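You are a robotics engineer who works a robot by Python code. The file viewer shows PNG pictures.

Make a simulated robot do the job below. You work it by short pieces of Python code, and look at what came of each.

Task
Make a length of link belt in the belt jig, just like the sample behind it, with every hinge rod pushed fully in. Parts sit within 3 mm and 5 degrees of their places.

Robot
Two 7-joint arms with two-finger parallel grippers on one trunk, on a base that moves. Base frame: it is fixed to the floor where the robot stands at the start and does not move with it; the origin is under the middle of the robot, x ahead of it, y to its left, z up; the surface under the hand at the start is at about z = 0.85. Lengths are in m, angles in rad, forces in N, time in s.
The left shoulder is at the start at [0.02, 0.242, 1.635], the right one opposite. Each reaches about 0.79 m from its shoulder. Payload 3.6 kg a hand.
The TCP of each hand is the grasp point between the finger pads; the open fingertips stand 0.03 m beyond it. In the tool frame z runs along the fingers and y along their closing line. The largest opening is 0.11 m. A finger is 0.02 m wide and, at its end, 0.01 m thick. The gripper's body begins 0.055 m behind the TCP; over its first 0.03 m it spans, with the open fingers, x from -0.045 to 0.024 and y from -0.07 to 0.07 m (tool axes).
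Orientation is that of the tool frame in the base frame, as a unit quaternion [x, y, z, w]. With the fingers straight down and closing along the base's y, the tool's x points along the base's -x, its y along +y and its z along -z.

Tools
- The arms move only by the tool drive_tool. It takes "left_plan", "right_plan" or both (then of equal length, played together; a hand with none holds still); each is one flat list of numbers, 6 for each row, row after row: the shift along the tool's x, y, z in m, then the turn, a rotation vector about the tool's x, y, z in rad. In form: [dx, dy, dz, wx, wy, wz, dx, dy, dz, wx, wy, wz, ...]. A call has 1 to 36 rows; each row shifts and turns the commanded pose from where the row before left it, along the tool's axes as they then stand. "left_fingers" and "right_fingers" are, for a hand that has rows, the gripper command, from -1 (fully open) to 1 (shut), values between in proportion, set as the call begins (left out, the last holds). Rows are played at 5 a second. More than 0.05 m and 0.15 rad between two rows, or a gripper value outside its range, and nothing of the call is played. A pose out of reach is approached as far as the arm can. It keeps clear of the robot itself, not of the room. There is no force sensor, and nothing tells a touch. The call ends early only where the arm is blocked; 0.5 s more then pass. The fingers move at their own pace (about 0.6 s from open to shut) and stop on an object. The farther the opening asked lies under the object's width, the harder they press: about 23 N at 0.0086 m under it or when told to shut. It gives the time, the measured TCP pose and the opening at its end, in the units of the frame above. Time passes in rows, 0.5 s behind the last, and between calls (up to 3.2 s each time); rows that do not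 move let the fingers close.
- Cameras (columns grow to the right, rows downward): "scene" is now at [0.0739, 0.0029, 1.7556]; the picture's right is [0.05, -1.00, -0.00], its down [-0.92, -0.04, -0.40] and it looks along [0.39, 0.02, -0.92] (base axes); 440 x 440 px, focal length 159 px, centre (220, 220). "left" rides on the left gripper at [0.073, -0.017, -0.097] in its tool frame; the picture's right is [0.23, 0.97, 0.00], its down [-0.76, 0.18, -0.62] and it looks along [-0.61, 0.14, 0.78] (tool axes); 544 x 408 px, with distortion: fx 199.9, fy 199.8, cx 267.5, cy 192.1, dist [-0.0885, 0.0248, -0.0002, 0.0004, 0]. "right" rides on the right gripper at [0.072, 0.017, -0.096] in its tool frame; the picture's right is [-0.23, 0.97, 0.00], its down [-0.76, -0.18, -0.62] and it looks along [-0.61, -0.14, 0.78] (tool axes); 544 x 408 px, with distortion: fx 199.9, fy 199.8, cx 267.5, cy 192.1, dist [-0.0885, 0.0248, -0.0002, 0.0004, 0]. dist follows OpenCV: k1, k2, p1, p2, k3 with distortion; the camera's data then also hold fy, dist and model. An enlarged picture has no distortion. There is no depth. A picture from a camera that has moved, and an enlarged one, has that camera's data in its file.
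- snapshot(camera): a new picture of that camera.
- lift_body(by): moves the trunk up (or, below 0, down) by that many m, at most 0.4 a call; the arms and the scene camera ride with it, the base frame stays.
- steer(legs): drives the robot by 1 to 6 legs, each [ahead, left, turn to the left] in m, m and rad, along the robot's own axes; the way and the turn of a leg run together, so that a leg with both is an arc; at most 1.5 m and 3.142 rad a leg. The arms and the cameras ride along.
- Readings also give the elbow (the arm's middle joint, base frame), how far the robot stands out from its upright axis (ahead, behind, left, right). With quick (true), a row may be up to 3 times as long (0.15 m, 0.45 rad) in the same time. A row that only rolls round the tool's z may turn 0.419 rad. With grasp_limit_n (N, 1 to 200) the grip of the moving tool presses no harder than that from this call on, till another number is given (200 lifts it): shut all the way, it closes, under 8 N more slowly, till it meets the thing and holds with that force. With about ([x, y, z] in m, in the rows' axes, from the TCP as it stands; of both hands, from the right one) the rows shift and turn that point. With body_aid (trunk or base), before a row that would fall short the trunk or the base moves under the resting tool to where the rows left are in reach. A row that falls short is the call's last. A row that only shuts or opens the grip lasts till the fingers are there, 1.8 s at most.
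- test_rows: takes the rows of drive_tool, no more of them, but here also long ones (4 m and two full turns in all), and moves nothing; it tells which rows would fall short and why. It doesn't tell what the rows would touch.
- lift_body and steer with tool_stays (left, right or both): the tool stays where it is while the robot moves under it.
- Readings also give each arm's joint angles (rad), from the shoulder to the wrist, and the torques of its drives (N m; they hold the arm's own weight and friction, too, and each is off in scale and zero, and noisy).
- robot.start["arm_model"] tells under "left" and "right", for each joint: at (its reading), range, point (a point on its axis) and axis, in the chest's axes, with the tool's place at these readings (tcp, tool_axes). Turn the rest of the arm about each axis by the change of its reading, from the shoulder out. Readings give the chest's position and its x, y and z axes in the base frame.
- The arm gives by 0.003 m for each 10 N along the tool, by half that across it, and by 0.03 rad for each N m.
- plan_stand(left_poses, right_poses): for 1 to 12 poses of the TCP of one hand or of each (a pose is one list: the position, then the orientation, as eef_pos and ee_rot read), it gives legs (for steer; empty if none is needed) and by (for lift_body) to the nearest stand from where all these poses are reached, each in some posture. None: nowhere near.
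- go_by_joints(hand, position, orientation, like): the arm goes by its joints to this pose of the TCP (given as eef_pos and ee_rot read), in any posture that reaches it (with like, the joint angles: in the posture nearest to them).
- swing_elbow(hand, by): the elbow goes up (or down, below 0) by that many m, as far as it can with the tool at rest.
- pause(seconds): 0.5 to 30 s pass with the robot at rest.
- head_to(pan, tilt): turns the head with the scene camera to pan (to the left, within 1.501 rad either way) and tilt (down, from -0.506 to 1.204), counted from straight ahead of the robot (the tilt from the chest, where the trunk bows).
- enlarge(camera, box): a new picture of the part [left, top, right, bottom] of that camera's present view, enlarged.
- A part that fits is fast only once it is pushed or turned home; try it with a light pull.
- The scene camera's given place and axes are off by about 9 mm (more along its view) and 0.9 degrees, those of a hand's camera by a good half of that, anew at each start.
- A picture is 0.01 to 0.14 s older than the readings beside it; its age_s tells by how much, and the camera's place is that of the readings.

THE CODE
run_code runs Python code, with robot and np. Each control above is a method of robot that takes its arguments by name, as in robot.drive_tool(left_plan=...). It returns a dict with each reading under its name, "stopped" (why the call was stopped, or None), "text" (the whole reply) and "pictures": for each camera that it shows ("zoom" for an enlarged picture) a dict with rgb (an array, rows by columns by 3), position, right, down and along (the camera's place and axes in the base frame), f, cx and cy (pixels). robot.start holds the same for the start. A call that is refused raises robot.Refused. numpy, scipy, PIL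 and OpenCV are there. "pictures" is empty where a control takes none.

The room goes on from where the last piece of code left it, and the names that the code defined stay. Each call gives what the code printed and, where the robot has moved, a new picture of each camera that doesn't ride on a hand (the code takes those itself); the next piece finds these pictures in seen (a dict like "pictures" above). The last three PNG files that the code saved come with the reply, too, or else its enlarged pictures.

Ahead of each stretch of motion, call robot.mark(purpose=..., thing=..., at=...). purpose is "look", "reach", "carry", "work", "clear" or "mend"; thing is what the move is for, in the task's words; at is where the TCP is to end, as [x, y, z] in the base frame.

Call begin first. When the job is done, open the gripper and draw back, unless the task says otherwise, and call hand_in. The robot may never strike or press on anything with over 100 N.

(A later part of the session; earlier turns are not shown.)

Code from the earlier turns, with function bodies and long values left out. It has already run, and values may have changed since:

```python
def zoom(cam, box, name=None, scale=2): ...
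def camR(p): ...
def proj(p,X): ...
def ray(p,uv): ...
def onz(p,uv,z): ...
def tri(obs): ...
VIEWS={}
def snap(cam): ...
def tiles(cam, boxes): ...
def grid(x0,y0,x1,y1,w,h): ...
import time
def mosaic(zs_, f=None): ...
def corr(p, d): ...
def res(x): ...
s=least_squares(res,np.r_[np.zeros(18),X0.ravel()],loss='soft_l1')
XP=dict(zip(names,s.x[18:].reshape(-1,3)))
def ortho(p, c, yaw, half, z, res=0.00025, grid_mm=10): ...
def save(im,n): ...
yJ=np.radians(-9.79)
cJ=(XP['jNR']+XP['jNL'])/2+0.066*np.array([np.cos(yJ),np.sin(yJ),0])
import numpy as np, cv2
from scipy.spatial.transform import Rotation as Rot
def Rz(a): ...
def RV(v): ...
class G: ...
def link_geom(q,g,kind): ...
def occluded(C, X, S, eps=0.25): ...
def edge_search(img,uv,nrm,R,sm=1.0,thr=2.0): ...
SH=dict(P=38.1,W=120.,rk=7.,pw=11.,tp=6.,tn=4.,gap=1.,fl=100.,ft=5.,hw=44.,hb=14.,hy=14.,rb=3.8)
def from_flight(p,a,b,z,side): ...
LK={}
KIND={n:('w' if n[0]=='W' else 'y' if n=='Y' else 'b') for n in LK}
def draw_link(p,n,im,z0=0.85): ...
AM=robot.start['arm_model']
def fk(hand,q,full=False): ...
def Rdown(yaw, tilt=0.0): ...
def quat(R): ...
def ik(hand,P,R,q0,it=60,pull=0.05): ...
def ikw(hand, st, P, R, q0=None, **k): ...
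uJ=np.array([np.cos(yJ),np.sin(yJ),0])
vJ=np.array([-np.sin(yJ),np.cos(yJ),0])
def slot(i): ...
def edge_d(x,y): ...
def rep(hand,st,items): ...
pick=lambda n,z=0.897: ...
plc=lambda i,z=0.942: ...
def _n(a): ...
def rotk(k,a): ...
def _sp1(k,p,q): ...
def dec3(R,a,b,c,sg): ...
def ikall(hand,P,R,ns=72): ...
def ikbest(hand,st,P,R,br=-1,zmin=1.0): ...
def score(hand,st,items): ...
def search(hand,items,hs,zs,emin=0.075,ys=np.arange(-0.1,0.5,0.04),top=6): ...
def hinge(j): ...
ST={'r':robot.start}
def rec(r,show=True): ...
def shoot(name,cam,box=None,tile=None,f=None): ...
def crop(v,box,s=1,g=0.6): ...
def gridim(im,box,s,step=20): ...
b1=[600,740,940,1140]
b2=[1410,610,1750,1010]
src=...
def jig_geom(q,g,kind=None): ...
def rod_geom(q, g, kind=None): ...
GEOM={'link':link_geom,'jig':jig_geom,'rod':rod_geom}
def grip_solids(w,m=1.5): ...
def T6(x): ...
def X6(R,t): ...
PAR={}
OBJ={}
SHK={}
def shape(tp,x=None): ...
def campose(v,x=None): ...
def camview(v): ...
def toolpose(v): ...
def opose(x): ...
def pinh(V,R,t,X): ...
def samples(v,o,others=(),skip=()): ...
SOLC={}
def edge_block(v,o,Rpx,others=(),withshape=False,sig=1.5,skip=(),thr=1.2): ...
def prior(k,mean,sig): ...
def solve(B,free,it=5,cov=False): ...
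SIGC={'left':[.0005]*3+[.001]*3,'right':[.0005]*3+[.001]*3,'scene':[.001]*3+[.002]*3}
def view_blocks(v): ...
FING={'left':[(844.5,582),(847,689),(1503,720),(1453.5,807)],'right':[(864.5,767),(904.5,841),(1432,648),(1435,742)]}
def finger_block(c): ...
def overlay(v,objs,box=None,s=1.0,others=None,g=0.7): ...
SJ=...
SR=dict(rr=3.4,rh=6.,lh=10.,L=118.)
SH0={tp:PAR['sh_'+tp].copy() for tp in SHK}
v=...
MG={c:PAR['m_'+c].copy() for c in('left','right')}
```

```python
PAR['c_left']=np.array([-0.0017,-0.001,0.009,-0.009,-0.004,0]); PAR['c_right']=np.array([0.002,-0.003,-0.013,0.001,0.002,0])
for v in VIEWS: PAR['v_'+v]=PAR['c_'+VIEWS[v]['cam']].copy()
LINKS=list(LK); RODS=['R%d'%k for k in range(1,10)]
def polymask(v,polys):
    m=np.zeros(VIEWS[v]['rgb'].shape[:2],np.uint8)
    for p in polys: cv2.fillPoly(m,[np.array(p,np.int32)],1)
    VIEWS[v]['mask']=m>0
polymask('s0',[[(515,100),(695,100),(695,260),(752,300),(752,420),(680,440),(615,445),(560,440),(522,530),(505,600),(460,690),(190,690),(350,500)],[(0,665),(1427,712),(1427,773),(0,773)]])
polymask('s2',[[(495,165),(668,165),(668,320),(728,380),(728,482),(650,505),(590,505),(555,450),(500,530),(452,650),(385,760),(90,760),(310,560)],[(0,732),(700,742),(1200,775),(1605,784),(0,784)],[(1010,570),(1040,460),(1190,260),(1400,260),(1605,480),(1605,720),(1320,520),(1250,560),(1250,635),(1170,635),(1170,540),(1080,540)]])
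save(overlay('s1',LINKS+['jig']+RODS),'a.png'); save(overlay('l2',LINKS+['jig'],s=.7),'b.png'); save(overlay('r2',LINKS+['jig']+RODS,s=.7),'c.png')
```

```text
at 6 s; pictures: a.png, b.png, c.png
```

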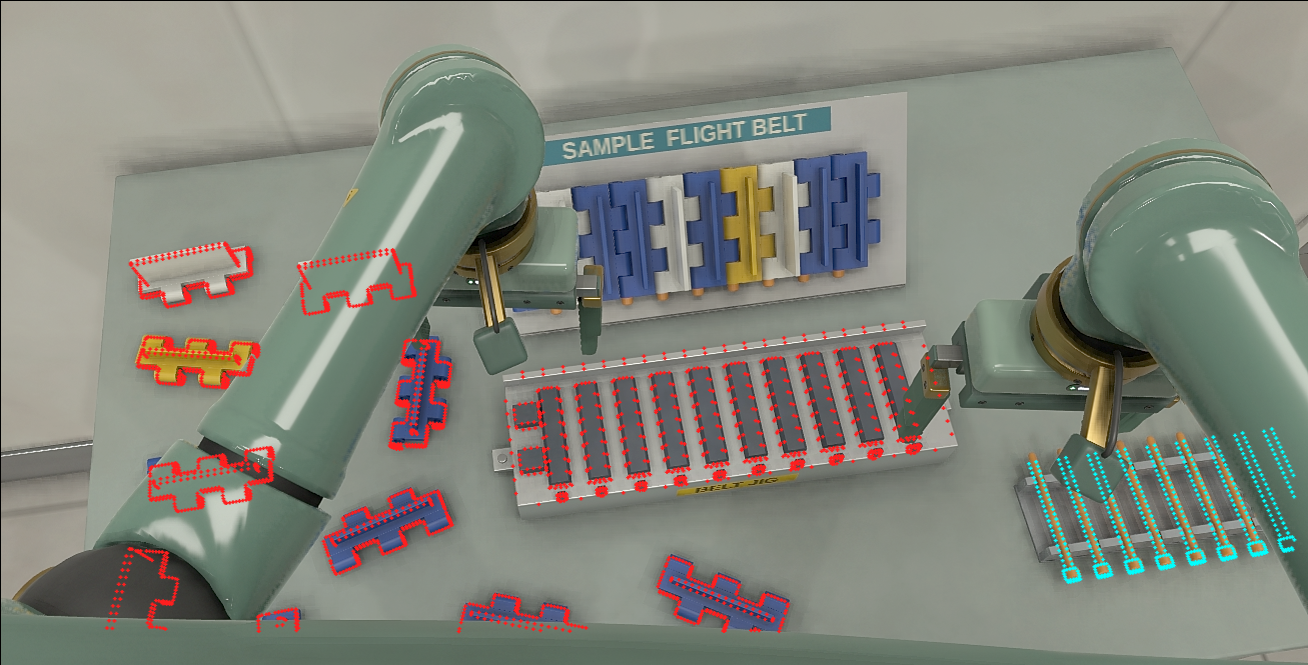

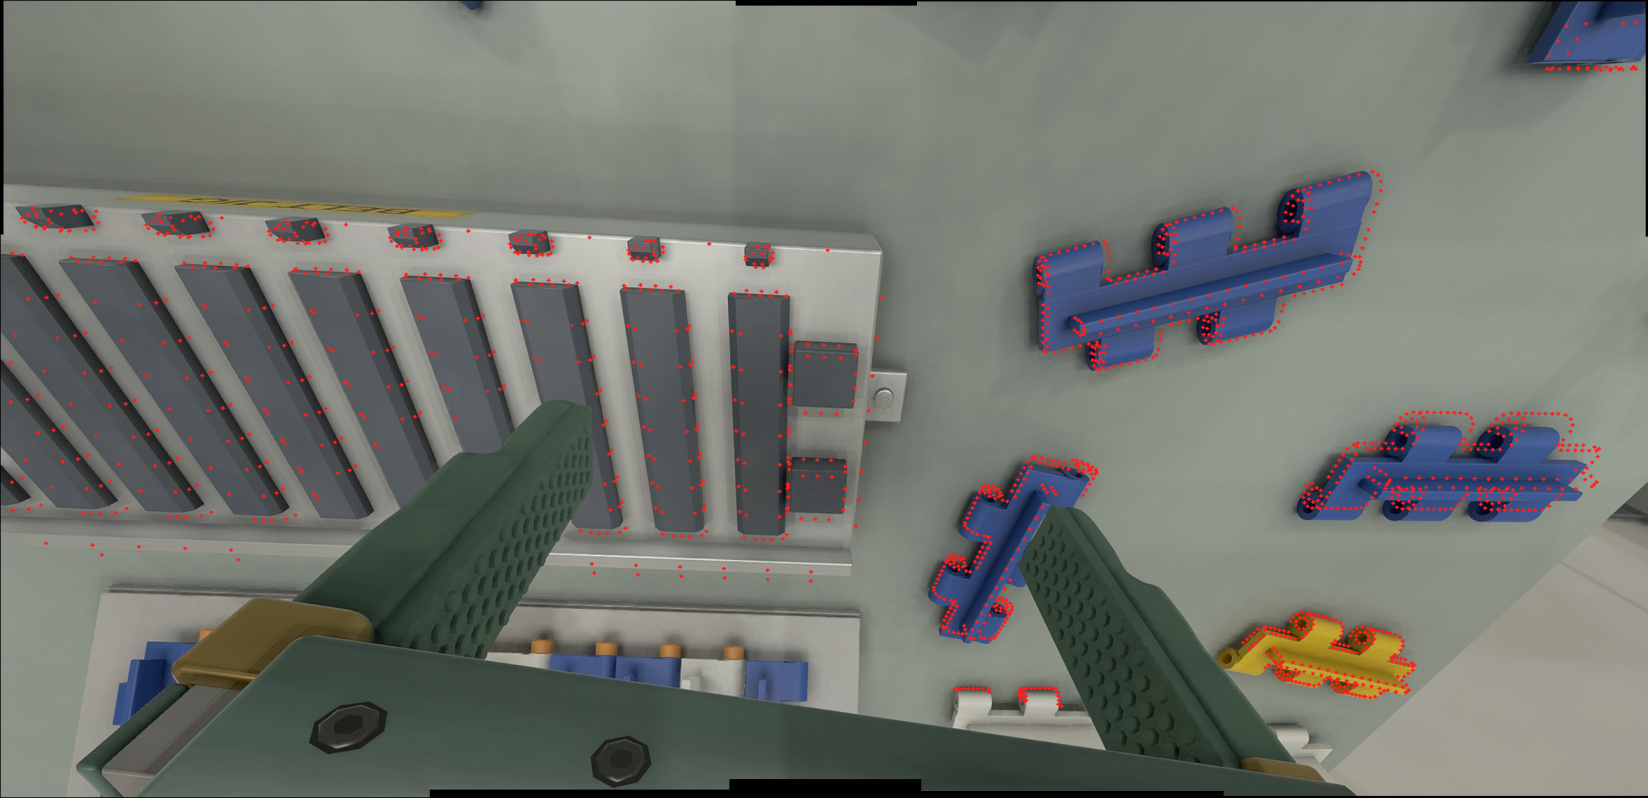

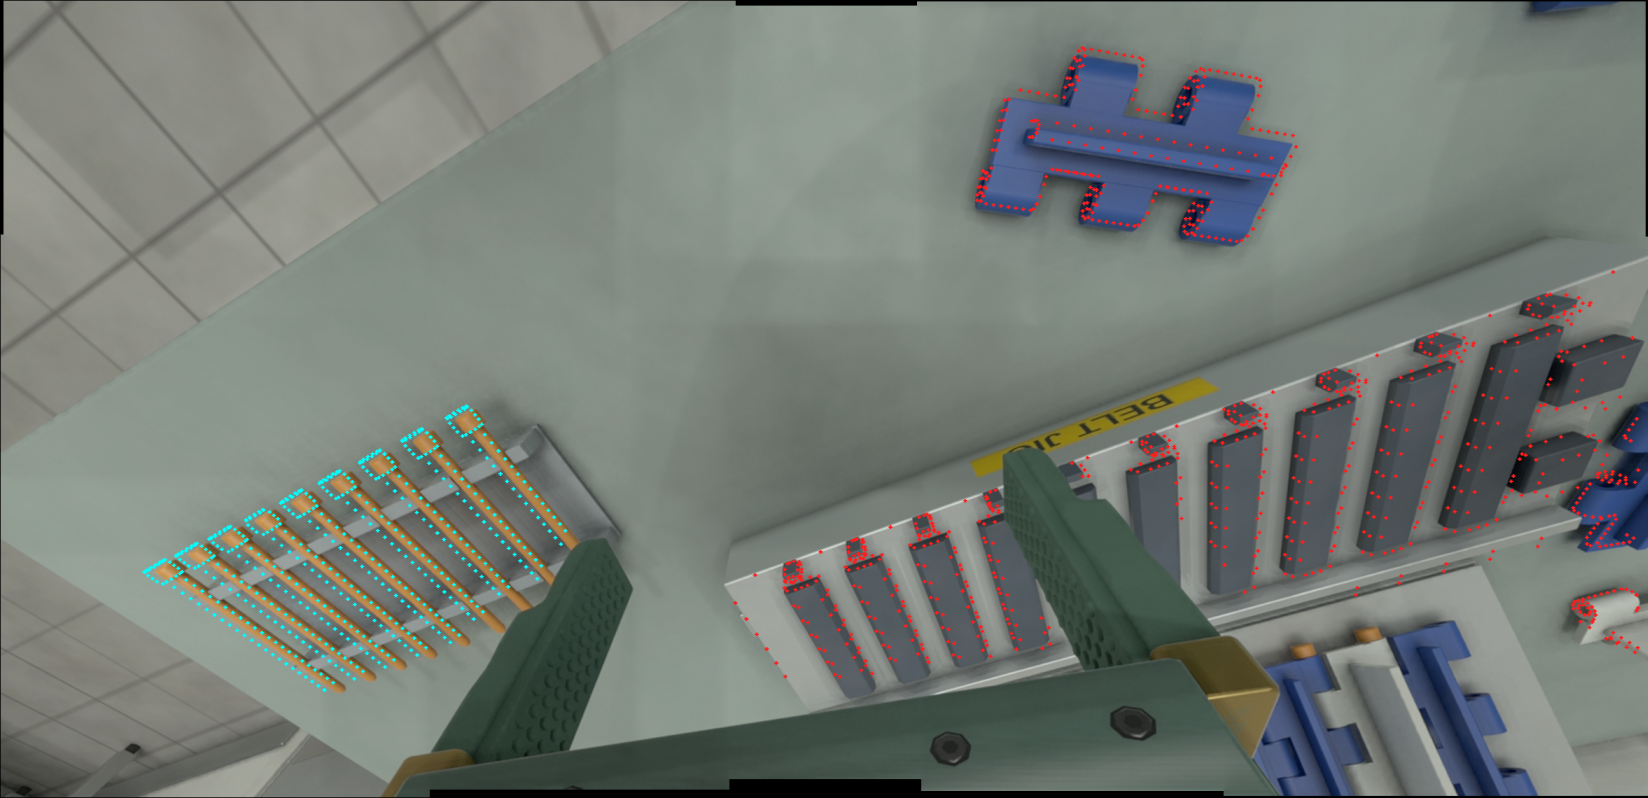

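```python
polymask('s1',[[(380,40),(548,40),(548,195),(608,260),(608,360),(530,378),(470,378),(425,335),(385,410),(335,530),(280,625),(0,625),(190,420)],[(0,605),(900,622),(1308,650),(1308,665),(0,665)],[(890,445),(925,340),(1070,140),(1308,140),(1308,560),(1270,535),(1180,425),(1130,440),(1130,505),(1055,505),(1055,420),(960,415),(915,450)]])
PAR['tz']=np.array([0.85]); PAR['rack']=np.array([0.877])
PAR['o_E'][:2]+=[0.006,-0.002]
def flat(o,key): return dict(f=lambda x,z:np.array([(x[2]-z[0])/0.00005,x[4]/0.0003,x[5]/0.0003]),keys=['o_'+o,key])
SEEN={v:list(OBJ) for v in VIEWS}
def fullfit(Rs,views=None,withshape=True,loose=1.0,it=3,extra=[]):
    views=views or list(SEEN)
    for R in Rs:
        B=list(extra); objs=[]
        for v in views:
            B+=view_blocks(v)
            for o in SEEN[v]:
                near=[n for n in SEEN[v] if OBJ[n]['type']!='rod' and (n=='jig' or o=='jig' or np.linalg.norm(PAR['o_'+n][:2]-PAR['o_'+o][:2])<0.2)] if OBJ[o]['type']!='rod' else []
                b=edge_block(v,o,R*(0.6 if VIEWS[v]['cam']=='scene' else 1),near,withshape,sig=2.5 if VIEWS[v]['cam']=='scene' else 1.5)
                if b: B.append(b); objs.append(o)
        objs=sorted(set(objs)); E=[b for b in B if 'v' in b]
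        for o in objs:
            if o in LINKS: B.append(flat(o,'tz'))
            elif o in RODS: B.append(flat(o,'rack'))
            elif o=='jig': B.append(prior('o_jig',np.r_[PAR['o_jig'][:4],0,0],[1,1,1,1,.0003,.0003]))
            B.append(prior('o_'+o,PAR['o_'+o],[.02,.02,.02,.2,.2,.2]))
        B+=[finger_block('left'),finger_block('right'),prior('fing',[0,0,0],[.0004,.001,.0005])]
        for c in('left','right'): B.append(prior('c_'+c,np.zeros(6),[.005,.005,.012,.008,.008,.008]))
        B.append(prior('c_scene',np.zeros(6),[.009,.009,.02,.016,.016,.016]))
        for tp in SHK: B.append(prior('sh_'+tp,SH0[tp],np.full(len(SH0[tp]),1.5)))
        free=['v_'+v for v in views]+['o_'+o for o in objs]+['tz','rack','fing','m_left','m_right','c_left','c_right','c_scene']+(['sh_'+tp for tp in SHK] if withshape else [])
        sd=solve(B,free,it=it,cov=True)
        r=np.concatenate([b['f'](*[PAR[k] for k in b['keys']])/b['w'] for b in E]); print('R',R,'n',len(r),'median |r| px',np.median(abs(r)).round(3),'<1px',(abs(r)<1).mean().round(2))
    return sd,E
t=time.time()
SIG0=dict(SIGC); SIGC.update(left=[.002]*3+[.003]*3,right=[.002]*3+[.003]*3,scene=[.003]*3+[.004]*3)
sd,E=fullfit([14,12,9],withshape=False); sd,E=fullfit([8,6,5,4,3]); print(time.time()-t)
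def report():
    for tp in SHK: print(tp,{k:round(float(x),2) for k,x in shape(tp).items()})
    for k in['tz','rack','fing','m_left','m_right','c_left','c_right','c_scene','o_jig']: print(k,PAR[k],'+-',sd.get(k))
    for v in SEEN:
        c=VIEWS[v]['cam']; e=PAR['v_'+v]-PAR['c_'+c]
        print(v,'cam dev mm/mrad',(camR(VIEWS[v])@e[:3]*1000).round(2),(camR(VIEWS[v])@e[3:]*1000).round(1), '' if c=='scene' else ('tcp-read',((toolpose(v)[1]-VIEWS[v]['read'][c+'_eef_pos'])*1000).round(2)))
report()
```

```text
R 14 n 18628 median |r| px 1.474 <1px 0.39
R 12 n 18706 median |r| px 0.948 <1px 0.52
R 9 n 18722 median |r| px 0.742 <1px 0.58
R 8 n 18721 median |r| px 0.369 <1px 0.73
R 6 n 18713 median |r| px 0.313 <1px 0.78
R 5 n 18641 median |r| px 0.278 <1px 0.82
R 4 n 18403 median |r| px 0.251 <1px 0.85
R 3 n 18149 median |r| px 0.237 <1px 0.88
20.144240617752075
link {'P': 38.19, 'W': 119.33, 'rk': 7.27, 'pw': 10.71, 'tp': 5.37, 'tn': 4.0, 'gap': 0.9, 'fl': 99.42, 'ft': 4.34, 'hw': 44.06, 'hb': 13.82, 'hy': 13.72, 'rb': 3.62}
jig {'P': 38.15, 'rl': 49.92, 'rw': 11.09, 'rt': 8.04, 'h1': 4.49, 'h2': 7.63, 'p0': -66.05, 'p1': -60.24, 'p2': -61.45, 'ph': 12.32, 'ph1': 9.09, 'pw': 3.84, 'bx0': 13.5, 'bx1': 34.49, 'by0': 184.86, 'by1': 208.48, 'bh': 11.32, 'e0': -214.28, 'e1': 214.8, 'fx': -65.78, 'w0': 61.0, 'w1': 60.43, 'w2': 67.91, 'wh': 13.06}
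rod {'rr': 3.36, 'rh': 5.8, 'lh': 7.6, 'L': 118.0}
tz [0.8477] +- [0.0011]
rack [0.8733] +- [0.0011]
fing [ 0.0001 -0.0004 -0.    ] +- [0.0003 0.0001 0.0005]
m_left [ 0.0656 -0.0185 -0.0898 -0.5714 -0.4526  1.291 ] +- [0.0005 0.0002 0.0009 0.0013 0.0014 0.0012]
m_right [ 0.0813  0.0218 -0.1026 -0.475  -0.5956  1.7256] +- [0.0005 0.0003 0.001  0.0014 0.0015 0.0013]
c_left [-0.003  -0.0004  0.0104 -0.0025 -0.      0.0028] +- [0.0012 0.0012 0.0015 0.0018 0.0018 0.0019]
c_right [ 0.0023 -0.0029 -0.0123  0.0062  0.0017  0.0022] +- [0.0012 0.0012 0.0015 0.0017 0.0018 0.0019]
c_scene [ 0.0024 -0.0021  0.0093  0.0088 -0.016   0.0134] +- [0.0019 0.002  0.0021 0.0026 0.0024 0.0025]
o_jig [ 0.5291  0.0613  0.8929 -0.1742  0.     -0.    ] +- [0.0006 0.0004 0.0011 0.0012 0.0003 0.0003]
s0 cam dev mm/mrad [ 0.43 -0.65  0.29] [ 0.6 -0.1  0.1] 
l0 cam dev mm/mrad [-0.67 -0.61  0.16] [ 0.7 -0.3  0.7] ('tcp-read', array([ 0.14, -0.29,  0.77]))
r0 cam dev mm/mrad [-0.57 -0.51 -0.63] [0.5 0.3 1.1] ('tcp-read', array([ 0.  , -0.39,  0.04]))
s1 cam dev mm/mrad [ 0.14  0.24 -0.06] [ 0.3 -0.2 -0.3] 
l1 cam dev mm/mrad [-0.44 -0.1   0.65] [-0.1 -0.3  0.1] ('tcp-read', array([-0.49,  0.08, -0.02]))
r1 cam dev mm/mrad [0.57 1.13 0.09] [ 0.5 -0.4 -0.4] ('tcp-read', array([ 0.99,  0.24, -0.94]))
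s2 cam dev mm/mrad [-0.11  0.17 -0.32] [ 0.3 -0.4 -0.1] 
l2 cam dev mm/mrad [ 1.35 -0.05 -1.07] [-0.3  0.5 -1.1] ('tcp-read', array([-0.07,  0.28, -0.51]))
r2 cam dev mm/mrad [-0.14 -0.22  0.52] [-0.3  0.8 -0.8] ('tcp-read', array([-0.62,  0.16,  0.71]))
at 6 s; pictures: none, as the robot has not moved
```

```python
SIGC.update(left=[.0008]*3+[.0012]*3,right=[.0008]*3+[.0012]*3,scene=[.001]*3+[.001]*3)
sd,E=fullfit([5,4,3]); report()
for n in LINKS+RODS: print(n,PAR['o_'+n][:3],np.degrees(PAR['o_'+n][3]).round(2))
save(overlay('l2',['jig'],box=[400,280,1350,880],s=1.6),'a.png'); save(overlay('l2',['D'],box=[1450,220,2000,560],s=2.6),'b.png'); save(overlay('r2',RODS,box=[200,560,920,1020],s=2),'c.png')
```

```text
R 5 n 18665 median |r| px 0.266 <1px 0.83
R 4 n 18375 median |r| px 0.25 <1px 0.86
R 3 n 18151 median |r| px 0.237 <1px 0.88
link {'P': 38.16, 'W': 119.23, 'rk': 7.26, 'pw': 10.7, 'tp': 5.36, 'tn': 4.0, 'gap': 0.9, 'fl': 99.31, 'ft': 4.35, 'hw': 44.04, 'hb': 13.82, 'hy': 13.71, 'rb': 3.62}
jig {'P': 38.12, 'rl': 49.88, 'rw': 11.08, 'rt': 8.04, 'h1': 4.48, 'h2': 7.62, 'p0': -65.99, 'p1': -60.19, 'p2': -61.4, 'ph': 12.32, 'ph1': 9.07, 'pw': 3.83, 'bx0': 13.49, 'bx1': 34.46, 'by0': 184.69, 'by1': 208.3, 'bh': 11.3, 'e0': -214.1, 'e1': 214.64, 'fx': -65.73, 'w0': 61.0, 'w1': 60.38, 'w2': 67.85, 'wh': 13.04}
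rod {'rr': 3.36, 'rh': 5.8, 'lh': 7.6, 'L': 118.0}
tz [0.8483] +- [0.0011]
rack [0.8738] +- [0.0011]
fing [ 0.0002 -0.0004 -0.    ] +- [0.0003 0.0001 0.0005]
m_left [ 0.0657 -0.0185 -0.09   -0.5714 -0.4525  1.2909] +- [0.0004 0.0002 0.0009 0.0013 0.0014 0.0012]
m_right [ 0.0814  0.0218 -0.1028 -0.4751 -0.5956  1.7255] +- [0.0005 0.0003 0.0009 0.0014 0.0015 0.0012]
c_left [-0.0032 -0.0005  0.0102 -0.0025  0.0001  0.0028] +- [0.0006 0.0007 0.0011 0.0009 0.001  0.0011]
c_right [ 0.0025 -0.003  -0.0127  0.0063  0.0019  0.0021] +- [0.0006 0.0007 0.0011 0.0008 0.001  0.0011]
c_scene [ 0.0025 -0.0021  0.0095  0.009  -0.0163  0.0135] +- [0.0009 0.0012 0.0014 0.0012 0.0009 0.0012]
o_jig [ 0.5288  0.0614  0.8934 -0.174   0.     -0.    ] +- [0.0006 0.0004 0.001  0.0011 0.0003 0.0003]
s0 cam dev mm/mrad [ 0.21 -0.22  0.23] [-0.  -0.2  0.1] 
l0 cam dev mm/mrad [-0.64 -0.32  0.21] [ 0.6 -0.1  0.8] ('tcp-read', array([ 0.15, -0.18,  0.75]))
r0 cam dev mm/mrad [-0.37 -0.47 -0.63] [0.3 0.2 1.1] ('tcp-read', array([ 0.1 , -0.11,  0.02]))
s1 cam dev mm/mrad [ 0.    0.15 -0.08] [ 0.1  0.1 -0.1] 
l1 cam dev mm/mrad [-0.5  -0.03  0.68] [-0.1 -0.1  0.2] ('tcp-read', array([-0.63, -0.01, -0.06]))
r1 cam dev mm/mrad [0.6  0.88 0.04] [ 0.3 -0.5 -0.4] ('tcp-read', array([ 1.  ,  0.26, -1.  ]))
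s2 cam dev mm/mrad [-0.1   0.09 -0.16] [ 0.1  0.  -0. ] 
l2 cam dev mm/mrad [ 1.22  0.03 -0.93] [-0.3  0.4 -1. ] ('tcp-read', array([-0.26,  0.19, -0.43]))
r2 cam dev mm/mrad [-0.13 -0.46  0.58] [-0.5  0.5 -0.7] ('tcp-read', array([-0.61,  0.2 ,  0.76]))
A [0.3625 0.1277 0.8483] -130.16
B [0.3972 0.3102 0.8483] 61.11
C [0.4213 0.5293 0.8483] -6.45
E [0.6456 0.5719 0.8483] -97.96
Y [0.7794 0.5678 0.8483] -112.43
W1 [0.8859 0.5528 0.8483] -95.65
W2 [0.8223 0.3823 0.8483] 81.34
W3 [0.5243 0.6568 0.8483] -20.62
F [0.6695 0.3432 0.8482] -20.61
D [0.5365 0.4125 0.8483] 96.39
R1 [ 0.2863 -0.1913  0.8738] -9.91
R2 [ 0.2813 -0.2198  0.8738] -9.94
R3 [ 0.2759 -0.2505  0.8738] -9.92
R4 [ 0.2709 -0.2789  0.8738] -9.91
R5 [ 0.2655 -0.3096  0.8738] -9.95
R6 [ 0.2603 -0.3391  0.8738] -9.95
R7 [ 0.2553 -0.3676  0.8738] -9.95
R8 [ 0.2501 -0.3972  0.8738] -9.96
R9 [ 0.2447 -0.4278  0.8738] -9.92
at 6 s; pictures: a.png, b.png, c.png
```

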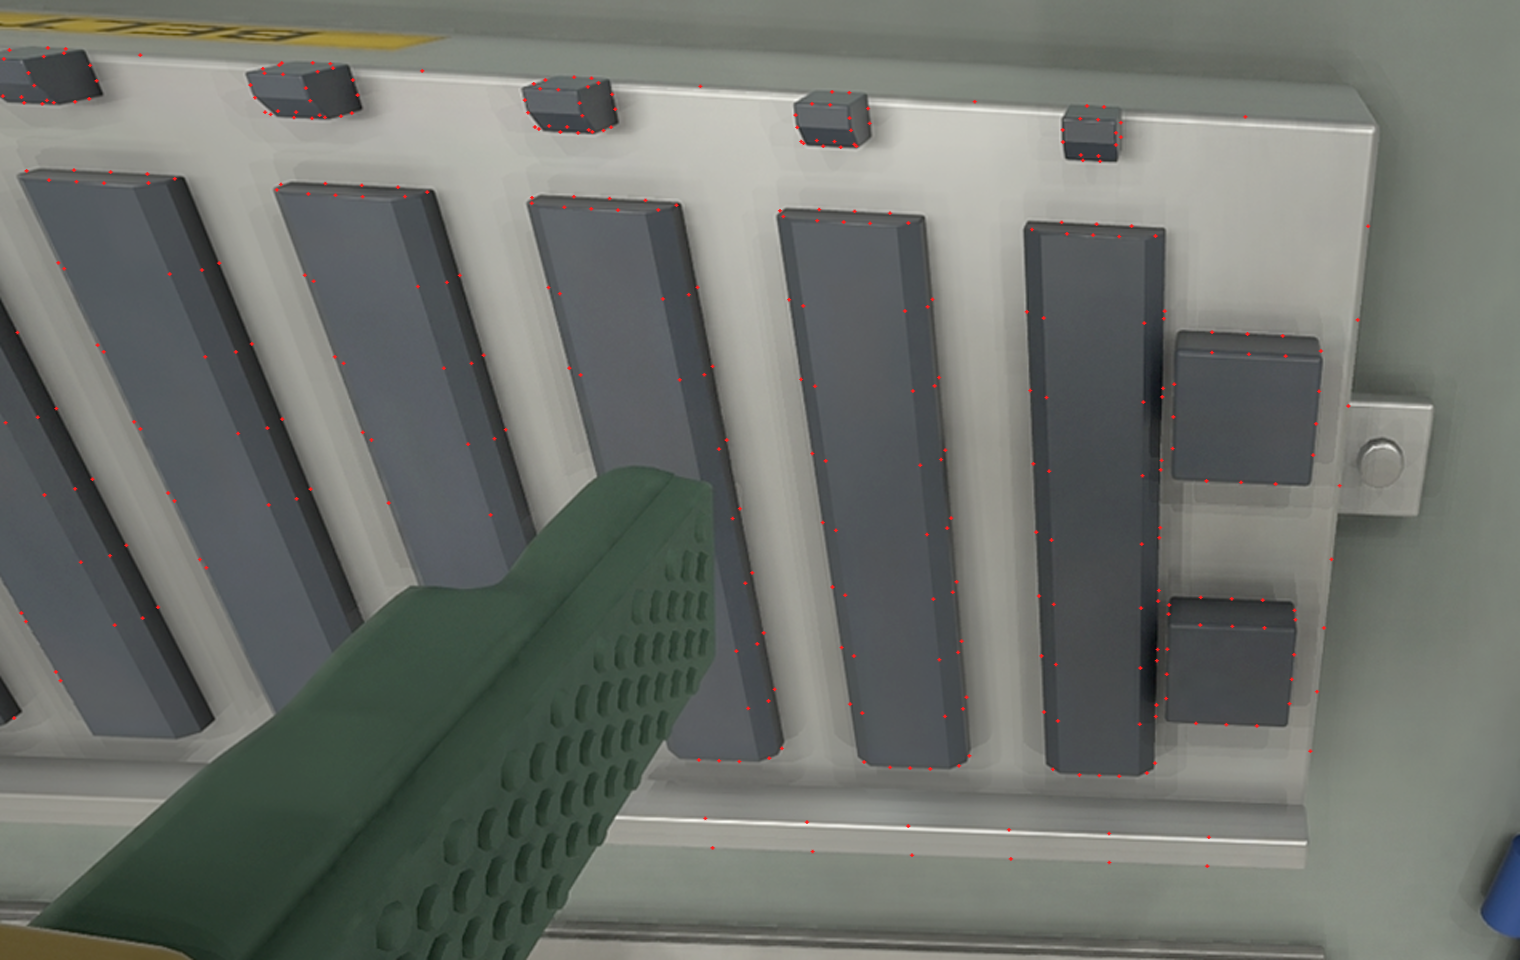

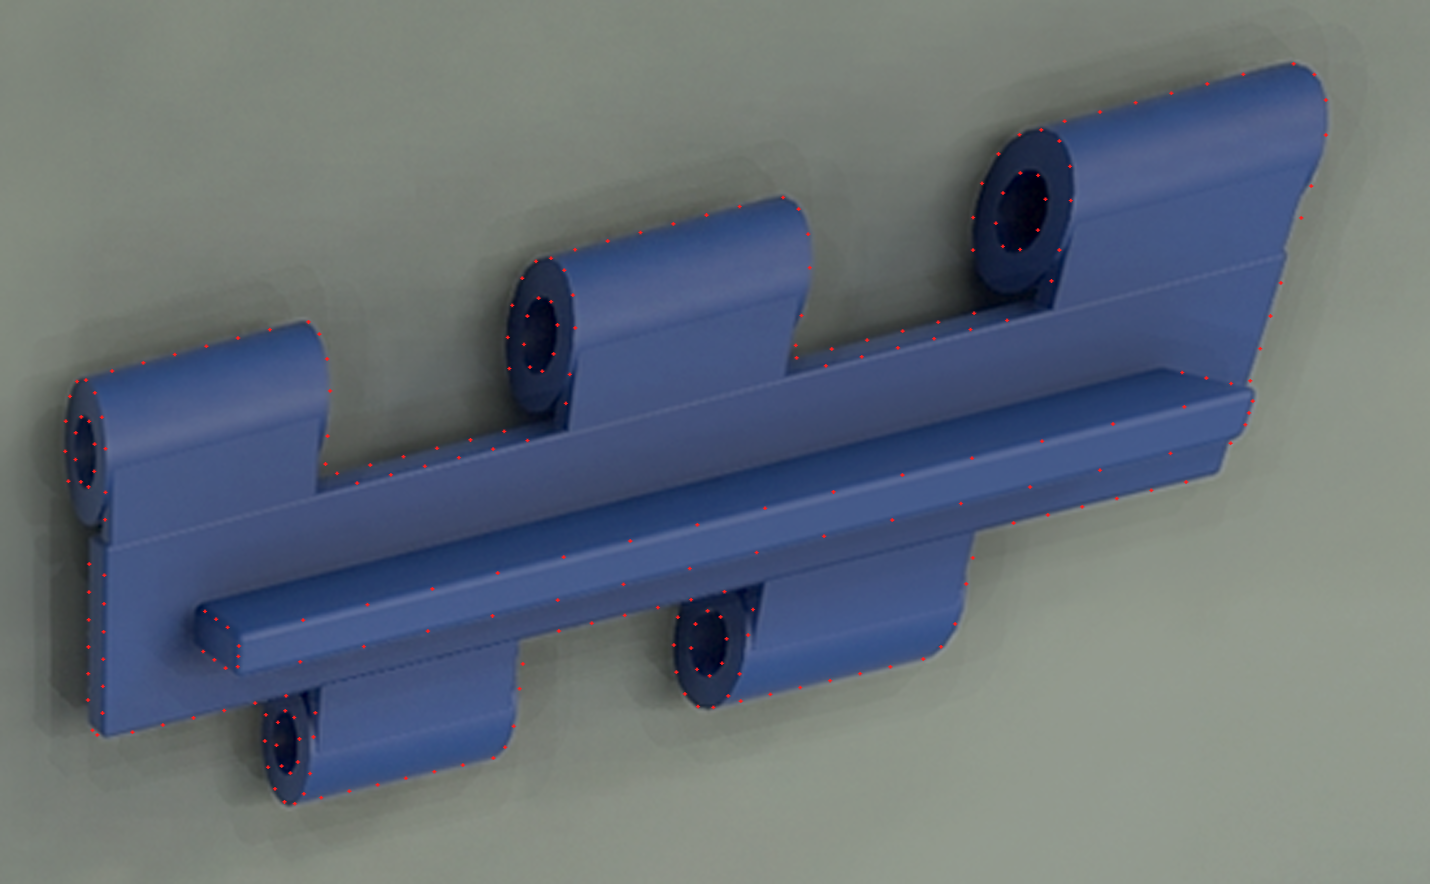

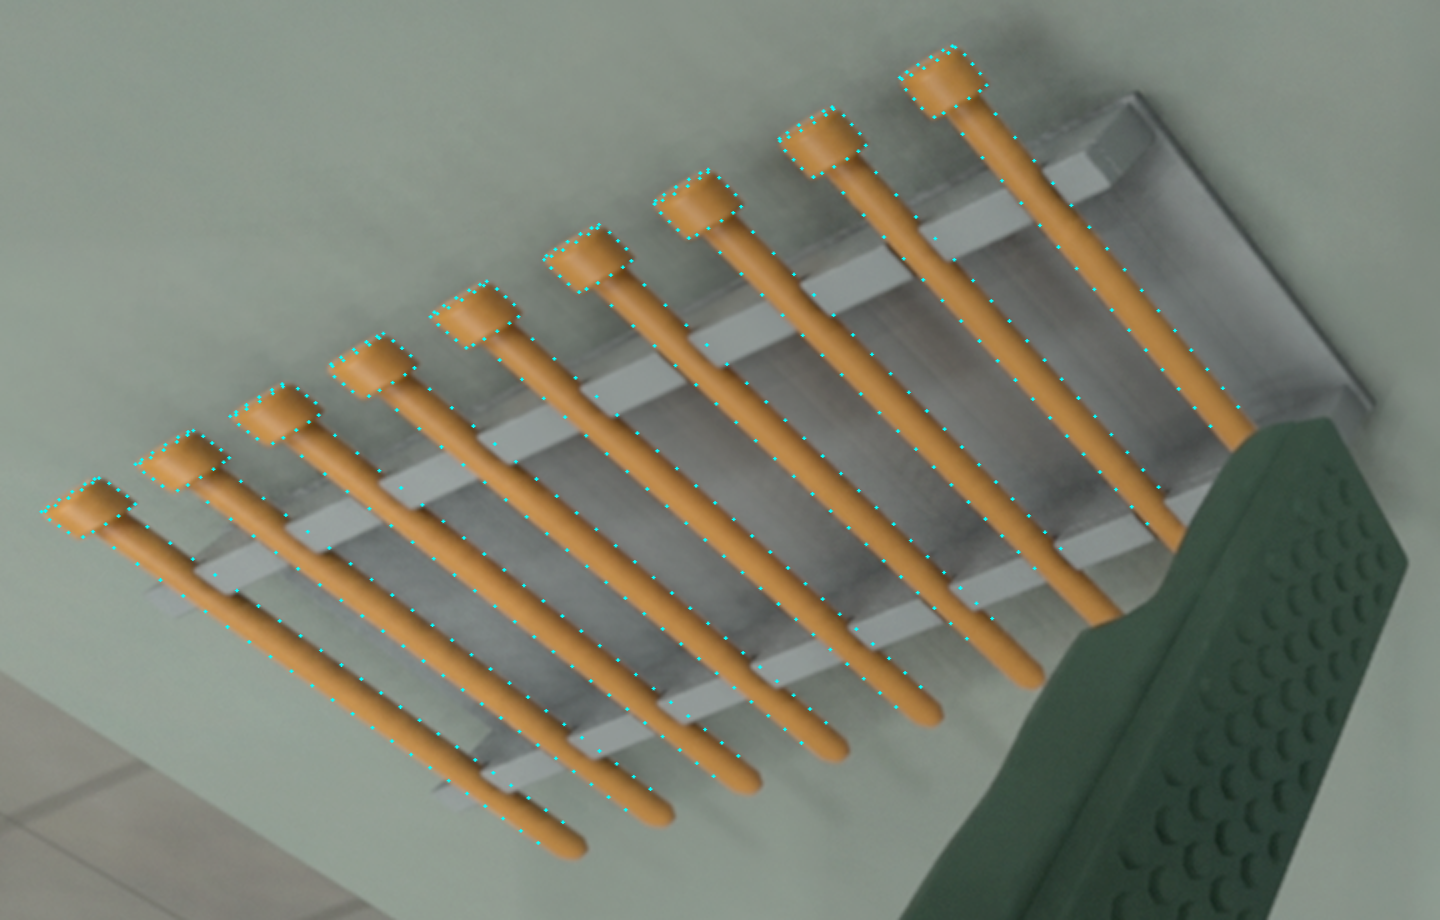

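```python
st=[0.129,0.31,-0.351,1.30]
print(ikbest('left',st,ST['r']['left_eef_pos'],Rdown(-0.351)), ikbest('right',st,ST['r']['right_eef_pos'],Rdown(-0.351)))
r=rec(robot.lift_body(by=-0.187,tool_stays='both'))
```

```text
(np.float64(0.8044654374191776), array([ 1.2591,  0.4836, -1.4484,  1.8088,  1.9422, -1.9675,  1.9475]), array([0.5315, 0.5473, 1.2148])) (np.float64(0.3821083220634537), array([ 1.8496,  0.9787, -2.1298,  2.2312,  1.909 , -1.4452,  1.6379]), array([ 0.1597, -0.2196,  1.3391]))
time: 7.5
left_eef_pos: [0.5353, 0.2578, 1.028]
left_ee_rot: [0.175, 0.985, 0.0, -0.001]
left_width: 0.1098
left_joint angles: [0.297, -0.115, -0.36, 1.56, 0.888, -2.377, 1.269]
left_joint torques: [10.41, -4.25, -0.39, 6.49, -0.08, 0.02, -0.04]
left_elbow: [0.3242, 0.4475, 1.1605]
left hand out of reach, approached as far as the arm can: row 1
right_eef_pos: [0.3558, -0.0321, 1.0481]
right_ee_rot: [0.175, 0.985, 0.0, 0.0]
right_width: 0.1099
right_joint angles: [0.337, 0.757, -0.74, 2.002, 1.468, -2.059, 1.522]
right_joint torques: [9.14, 5.43, 4.06, 4.84, -0.09, 0.14, -0.07]
right_elbow: [0.0901, -0.1462, 1.2305]
trunk travel left (down, up): [-0.564, 0.199]
robot x, y, heading: [0.1251, 0.3071, -0.351]
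stands out: [0.456, 0.303, 0.301, 0.519]
chest position: [0.1314, 0.3083, 1.4507]
chest axes: [[0.9386, -0.3449, -0.0125], [0.3449, 0.9386, 0.0002], [0.0117, -0.0045, 0.9999]]
head pan, tilt: [0.049, 1.164]
at 8 s; pictures: scene
```

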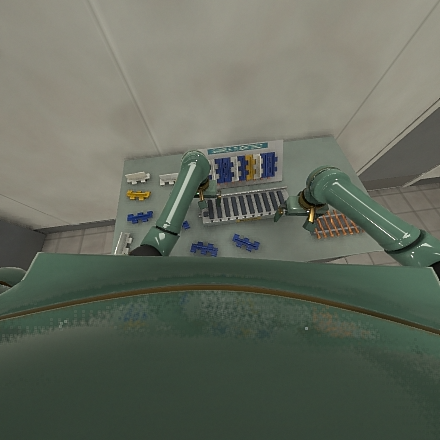

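```python
r=rec(robot.swing_elbow(hand='left',by=0.14),False); print(r['left_elbow'],r['left_joint angles'],r['left_eef_pos'])
r=rec(robot.lift_body(by=-0.15,tool_stays='both'))
```

```text
[0.5099, 0.532, 1.3083] [1.077, 0.414, -1.637, 1.559, 1.555, -1.562, 1.684] [0.5353, 0.2582, 1.0279]
time: 12.5
left_eef_pos: [0.5353, 0.2582, 1.0283]
left_ee_rot: [0.175, 0.985, 0.0, -0.001]
left_width: 0.1098
left_joint angles: [1.438, 0.513, -1.599, 1.902, 1.943, -1.826, 1.972]
left_joint torques: [12.93, -0.59, 5.95, 1.76, -0.07, 0.0, 0.04]
left_elbow: [0.5566, 0.5454, 1.2399]
right_eef_pos: [0.3552, -0.0325, 1.0477]
right_ee_rot: [0.175, 0.985, 0.001, -0.001]
right_width: 0.1099
right_joint angles: [0.799, 0.96, -0.841, 2.316, 2.119, -2.365, 2.023]
right_joint torques: [10.18, 4.34, 4.61, 2.17, -0.07, 0.14, -0.08]
right_elbow: [0.1381, -0.2105, 1.1663]
trunk travel left (down, up): [-0.414, 0.349]
robot x, y, heading: [0.125, 0.3071, -0.351]
stands out: [0.458, 0.303, 0.427, 0.558]
chest position: [0.1485, 0.3026, 1.3004]
chest axes: [[0.9366, -0.3442, -0.0654], [0.3449, 0.9386, 0.0001], [0.0614, -0.0226, 0.9979]]
head pan, tilt: [0.049, 1.164]
at 12 s; pictures: scene
```

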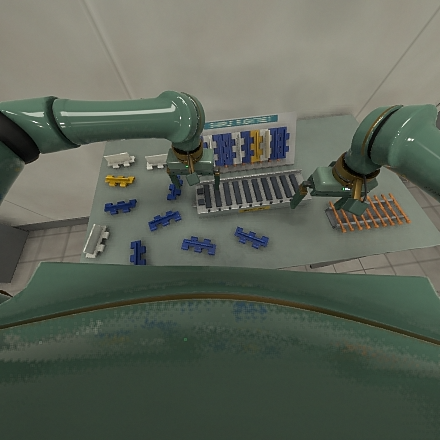

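```python
src=r'''
from scipy.spatial.transform import Slerp
def cur(hand):
    r=ST['r']; return np.array(r[hand+'_eef_pos']),Rot.from_quat(r[hand+'_ee_rot']).as_matrix()
def path(p0,R0,wps,v=0.042,w=0.135,acc=0.016,blend=0.03,vend=0.004):
    """wps: (position, rotation or None, speed cap or None); gives poses at 5 a second with rounded corners"""
    P=[np.array(p0,float)]+[np.array(x[0],float) for x in wps]; caps=[x[2] if len(x)>2 and x[2] else v for x in wps]
    seg=np.array([max(np.linalg.norm(b-a),1e-6) for a,b in zip(P,P[1:])]); S=np.r_[0,np.cumsum(seg)]
    s=np.unique(np.r_[np.linspace(0,S[-1],600),S]); X=np.stack([np.interp(s,S,[p[k] for p in P]) for k in range(3)],1)
    for i in range(1,len(P)-1):
        b=min(blend,seg[i-1]*0.5,seg[i]*0.5); m=abs(s-S[i])<b; t=((s[m]-S[i])/(2*b)+.5)[:,None]
        A=P[i]+(P[i-1]-P[i])/seg[i-1]*b; B=P[i]+(P[i+1]-P[i])/seg[i]*b; X[m]=(1-t)**2*A+2*t*(1-t)*P[i]+t*t*B
    ks=[0]+[i+1 for i,x in enumerate(wps) if x[1] is not None]; Rs=[R0]+[x[1] for x in wps if x[1] is not None]
    if ks[-1]!=len(wps): ks.append(len(wps)); Rs.append(Rs[-1])
    sl=Slerp(S[ks],Rot.from_matrix(Rs)); RR=sl(s)
    ds=np.maximum(np.linalg.norm(np.diff(X,axis=0),axis=1),1e-9); da=(RR[:-1].inv()*RR[1:]).magnitude()
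    dl=np.maximum(ds,da*v/w); cap=np.array(caps)[np.searchsorted(S,(s[1:]+s[:-1])/2).clip(1,len(caps))-1]
    vv=np.minimum(v,cap*dl/ds); vv[0]=min(vv[0],0.008); vv[-1]=min(vv[-1],vend)
    for i in range(1,len(vv)): vv[i]=min(vv[i],np.sqrt(vv[i-1]**2+2*acc*dl[i]))
    for i in range(len(vv)-2,-1,-1): vv[i]=min(vv[i],np.sqrt(vv[i+1]**2+2*acc*0.7*dl[i]))
    T=np.r_[0,np.cumsum(dl/vv)]; n=max(int(np.ceil(T[-1])),1); tt=np.linspace(0,T[-1],n+1)[1:]; ss=np.interp(tt,T,s).clip(0,S[-1])
    return [(np.array([np.interp(a,s,X[:,k]) for k in range(3)]),sl(a).as_matrix()) for a in ss]
def rows(p0,R0,poses):
    o=[]
    for p,R in poses:
        o+=list(R0.T@(p-p0))+list(Rot.from_matrix(R0.T@R).as_rotvec()); p0,R0=p,R
    return [float(round(x,6)) for x in o]
def fcmd(w): return float(np.clip(1-2*w/0.11,-1,1))
def brief(hand):
    r=ST['r']; print('t',r['time'],hand,'tcp',r[hand+'_eef_pos'],'w',r[hand+'_width'],'q',r[hand+'_joint angles'],'elbow',r[hand+'_elbow'],'chest',r['chest position'])
def go(hand,wps,start=None,width=None,test=False,hold=0,extra={},**k):
    p0,R0=start or cur(hand); ps=path(p0,R0,wps,**k); ps+=[ps[-1]]*hold; pl=rows(p0,R0,ps)
    t=robot.test_rows(**{hand+'_plan':pl})['text']
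    if test or 'short' in t:
        print(len(ps),'rows; test:',t)
        if test: return t
        raise RuntimeError('would fall short')
    a={hand+'_plan':pl}
    if width is not None: a[hand+'_fingers']=fcmd(width)
    r=rec(robot.drive_tool(**a,**extra),False)
    if 'reach' in r['text'] or 'block' in r['text']: print(r['text'])
    p,R=cur(hand); print(len(ps),'rows; off mm',((p-ps[-1][0])*1000).round(1),'mrad',(Rot.from_matrix(R@ps[-1][1].T).as_rotvec()*1000).round(1)); brief(hand)
    return r
def grip(hand,width,n=1,**k):
    r=rec(robot.drive_tool(**{hand+'_plan':[0.]*6*n,hand+'_fingers':fcmd(width)},**k),False); brief(hand); return r
'''
open('mot.py','w').write(src); exec(src)
shoot('s3','scene',[70,110,420,270]); PAR['v_s3']=PAR['c_scene'].copy()
UP=np.array([0,0,1.])
GZ=0.0145+0.0025+0.030   # TCP over the link's underside
def grasp_pose(n):
    x=PAR['o_'+n]; return np.r_[x[:2],x[2]+GZ],Rdown(x[3])
pg,Rg=grasp_pose('B')
go('left',[(pg+UP*0.075,None),(pg+UP*0.03,Rg),(pg,Rg,0.015)],test=True)
save(overlay('s3',LINKS+['jig'],s=0.8),'a.png')
```

```text
15 rows; test: left hand would fall short: row 8, 9, 10, 11, 12, 13, 15 (row 8: joint 7 at its end (1 is at the shoulder); short by 0.018 m and 0.122 rad; another posture of the arm reaches the last pose; with body_aid the robot looks for a place from which the rows are in reach)
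at 12 s; pictures: scene, a.png
```

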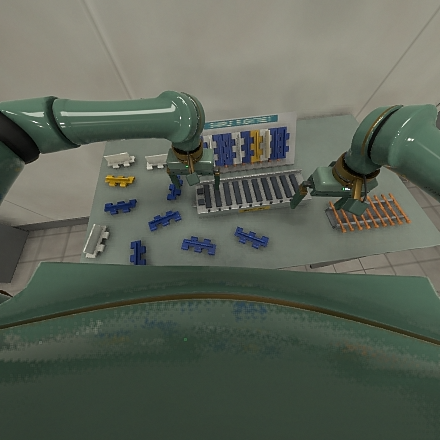

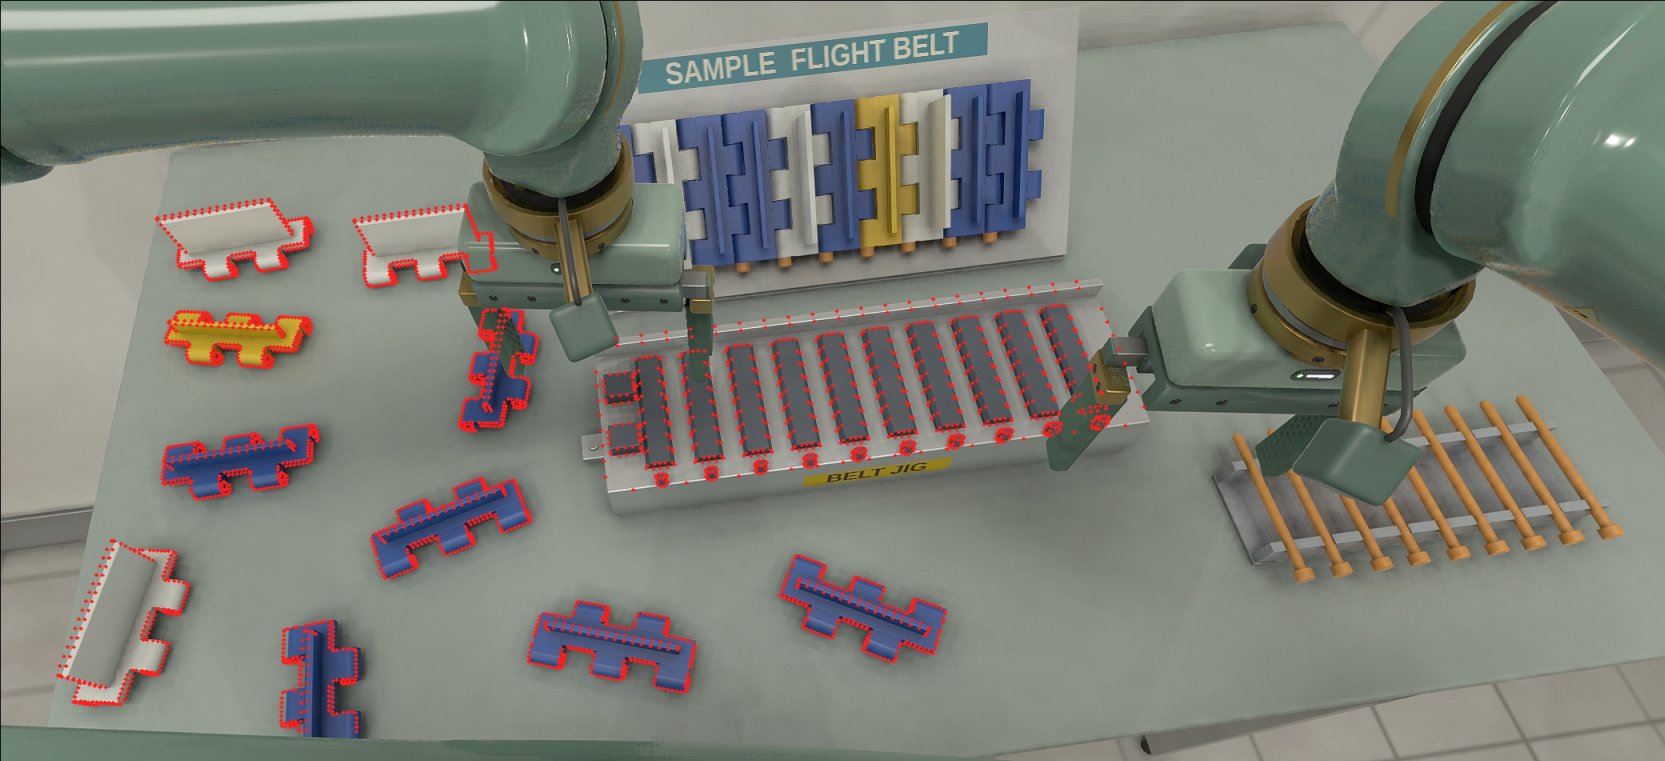

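```python
def jigpose(): return opose(PAR['o_jig'])
def slotpos(i):
    R,t=jigpose(); return t+R@np.array([0,(5.5-i)*shape('jig')['P']/1000,0])
def grasp_pose(n,rev):
    x=PAR['o_'+n]; return np.r_[x[:2],x[2]+GZ],Rdown(x[3]+np.pi*rev)
def seqtest(hand,seq):
    p0,R0=cur(hand); ps=[]
    for n,i,rev in seq:
        pg,Rg=grasp_pose(n,rev); pp=slotpos(i)+UP*GZ; Rp=Rdown(PAR['o_jig'][3]+np.pi*rev)
        ps+=[(np.r_[pg[:2],0.98],Rg),(pg,Rg),(np.r_[pg[:2],1.0],Rg),(np.r_[pp[:2],1.01],Rp),(pp,Rp),(np.r_[pp[:2],1.0],Rp)]
    return robot.test_rows(**{hand+'_plan':rows(p0,R0,ps)})['text']
print(seqtest('left',[('D',1,1),('W3',2,1),('C',3,1),('B',4,1)]))
pg,Rg=grasp_pose('D',1)
go('left',[(pg+UP*0.085,None),(pg+UP*0.03,Rg),(pg,Rg,0.015)],test=True)
```

```text
left hand would fall short: row 13, 14, 15, 16 (row 13: joint 4 at its end (1 is at the shoulder); short by 0.072 m and 0.0 rad; another posture of the arm reaches the last pose; with body_aid the robot looks for a place from which the rows are in reach)
13 rows; test: every row is in reach
at 12 s; pictures: scene
```

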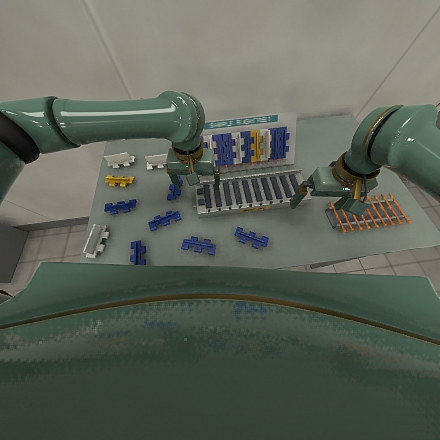

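```python
for q4 in(2.3,2.4,2.45,2.5):
    q=np.array(AM['left']['at']); q[3]=q4; _,_,ax,pt=fk('left',q,True); print(q4,np.linalg.norm(pt[5]-pt[1]))
def chest():
    r=ST['r']; return np.array(r['chest position']),np.array(r['chest axes']).T
def shoulder(hand):
    c,R=chest(); return c+R@np.array(AM[hand]['point'][1])
S=shoulder('left'); print(S,[np.linalg.norm(grasp_pose('C',1)[0]+UP*(0.19+h)-S).round(3) for h in(0,0.03,0.06)])
robot.mark(purpose='reach',thing='blue link (first of the belt)',at=[float(x) for x in pg])
r=go('left',[(pg+UP*0.085,None),(pg+UP*0.03,Rg),(pg,Rg,0.015)],width=0.028)
def addview(name,cam,objs,box=None,tile=None,f=None):
    shoot(name,cam,box,tile,f); PAR['v_'+name]=PAR['c_'+cam].copy(); SEEN[name]=list(objs); return name
addview('l3','left',LINKS+['jig'])
save(overlay('l3',LINKS+['jig'],s=.7),'a.png')
```

```text
2.3 0.2991658705337647
2.4 0.2727309843183873
2.45 0.25926286331701986
2.5 0.2456401462611772
[0.2502 0.5229 1.2993] [np.float64(0.274), np.float64(0.251), np.float64(0.23)]
13 rows; off mm [ 0.2 -0.4  0.5] mrad [ 1.2  4.3 -1.2]
t 15.4 left tcp [0.5367, 0.4121, 0.8958] w 0.0275 q [1.009, 0.932, -1.548, 1.998, 1.477, -1.552, 0.487] elbow [0.4907, 0.6843, 1.1786] chest [0.1485, 0.3026, 1.3004]
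at 15 s; pictures: scene, a.png
```

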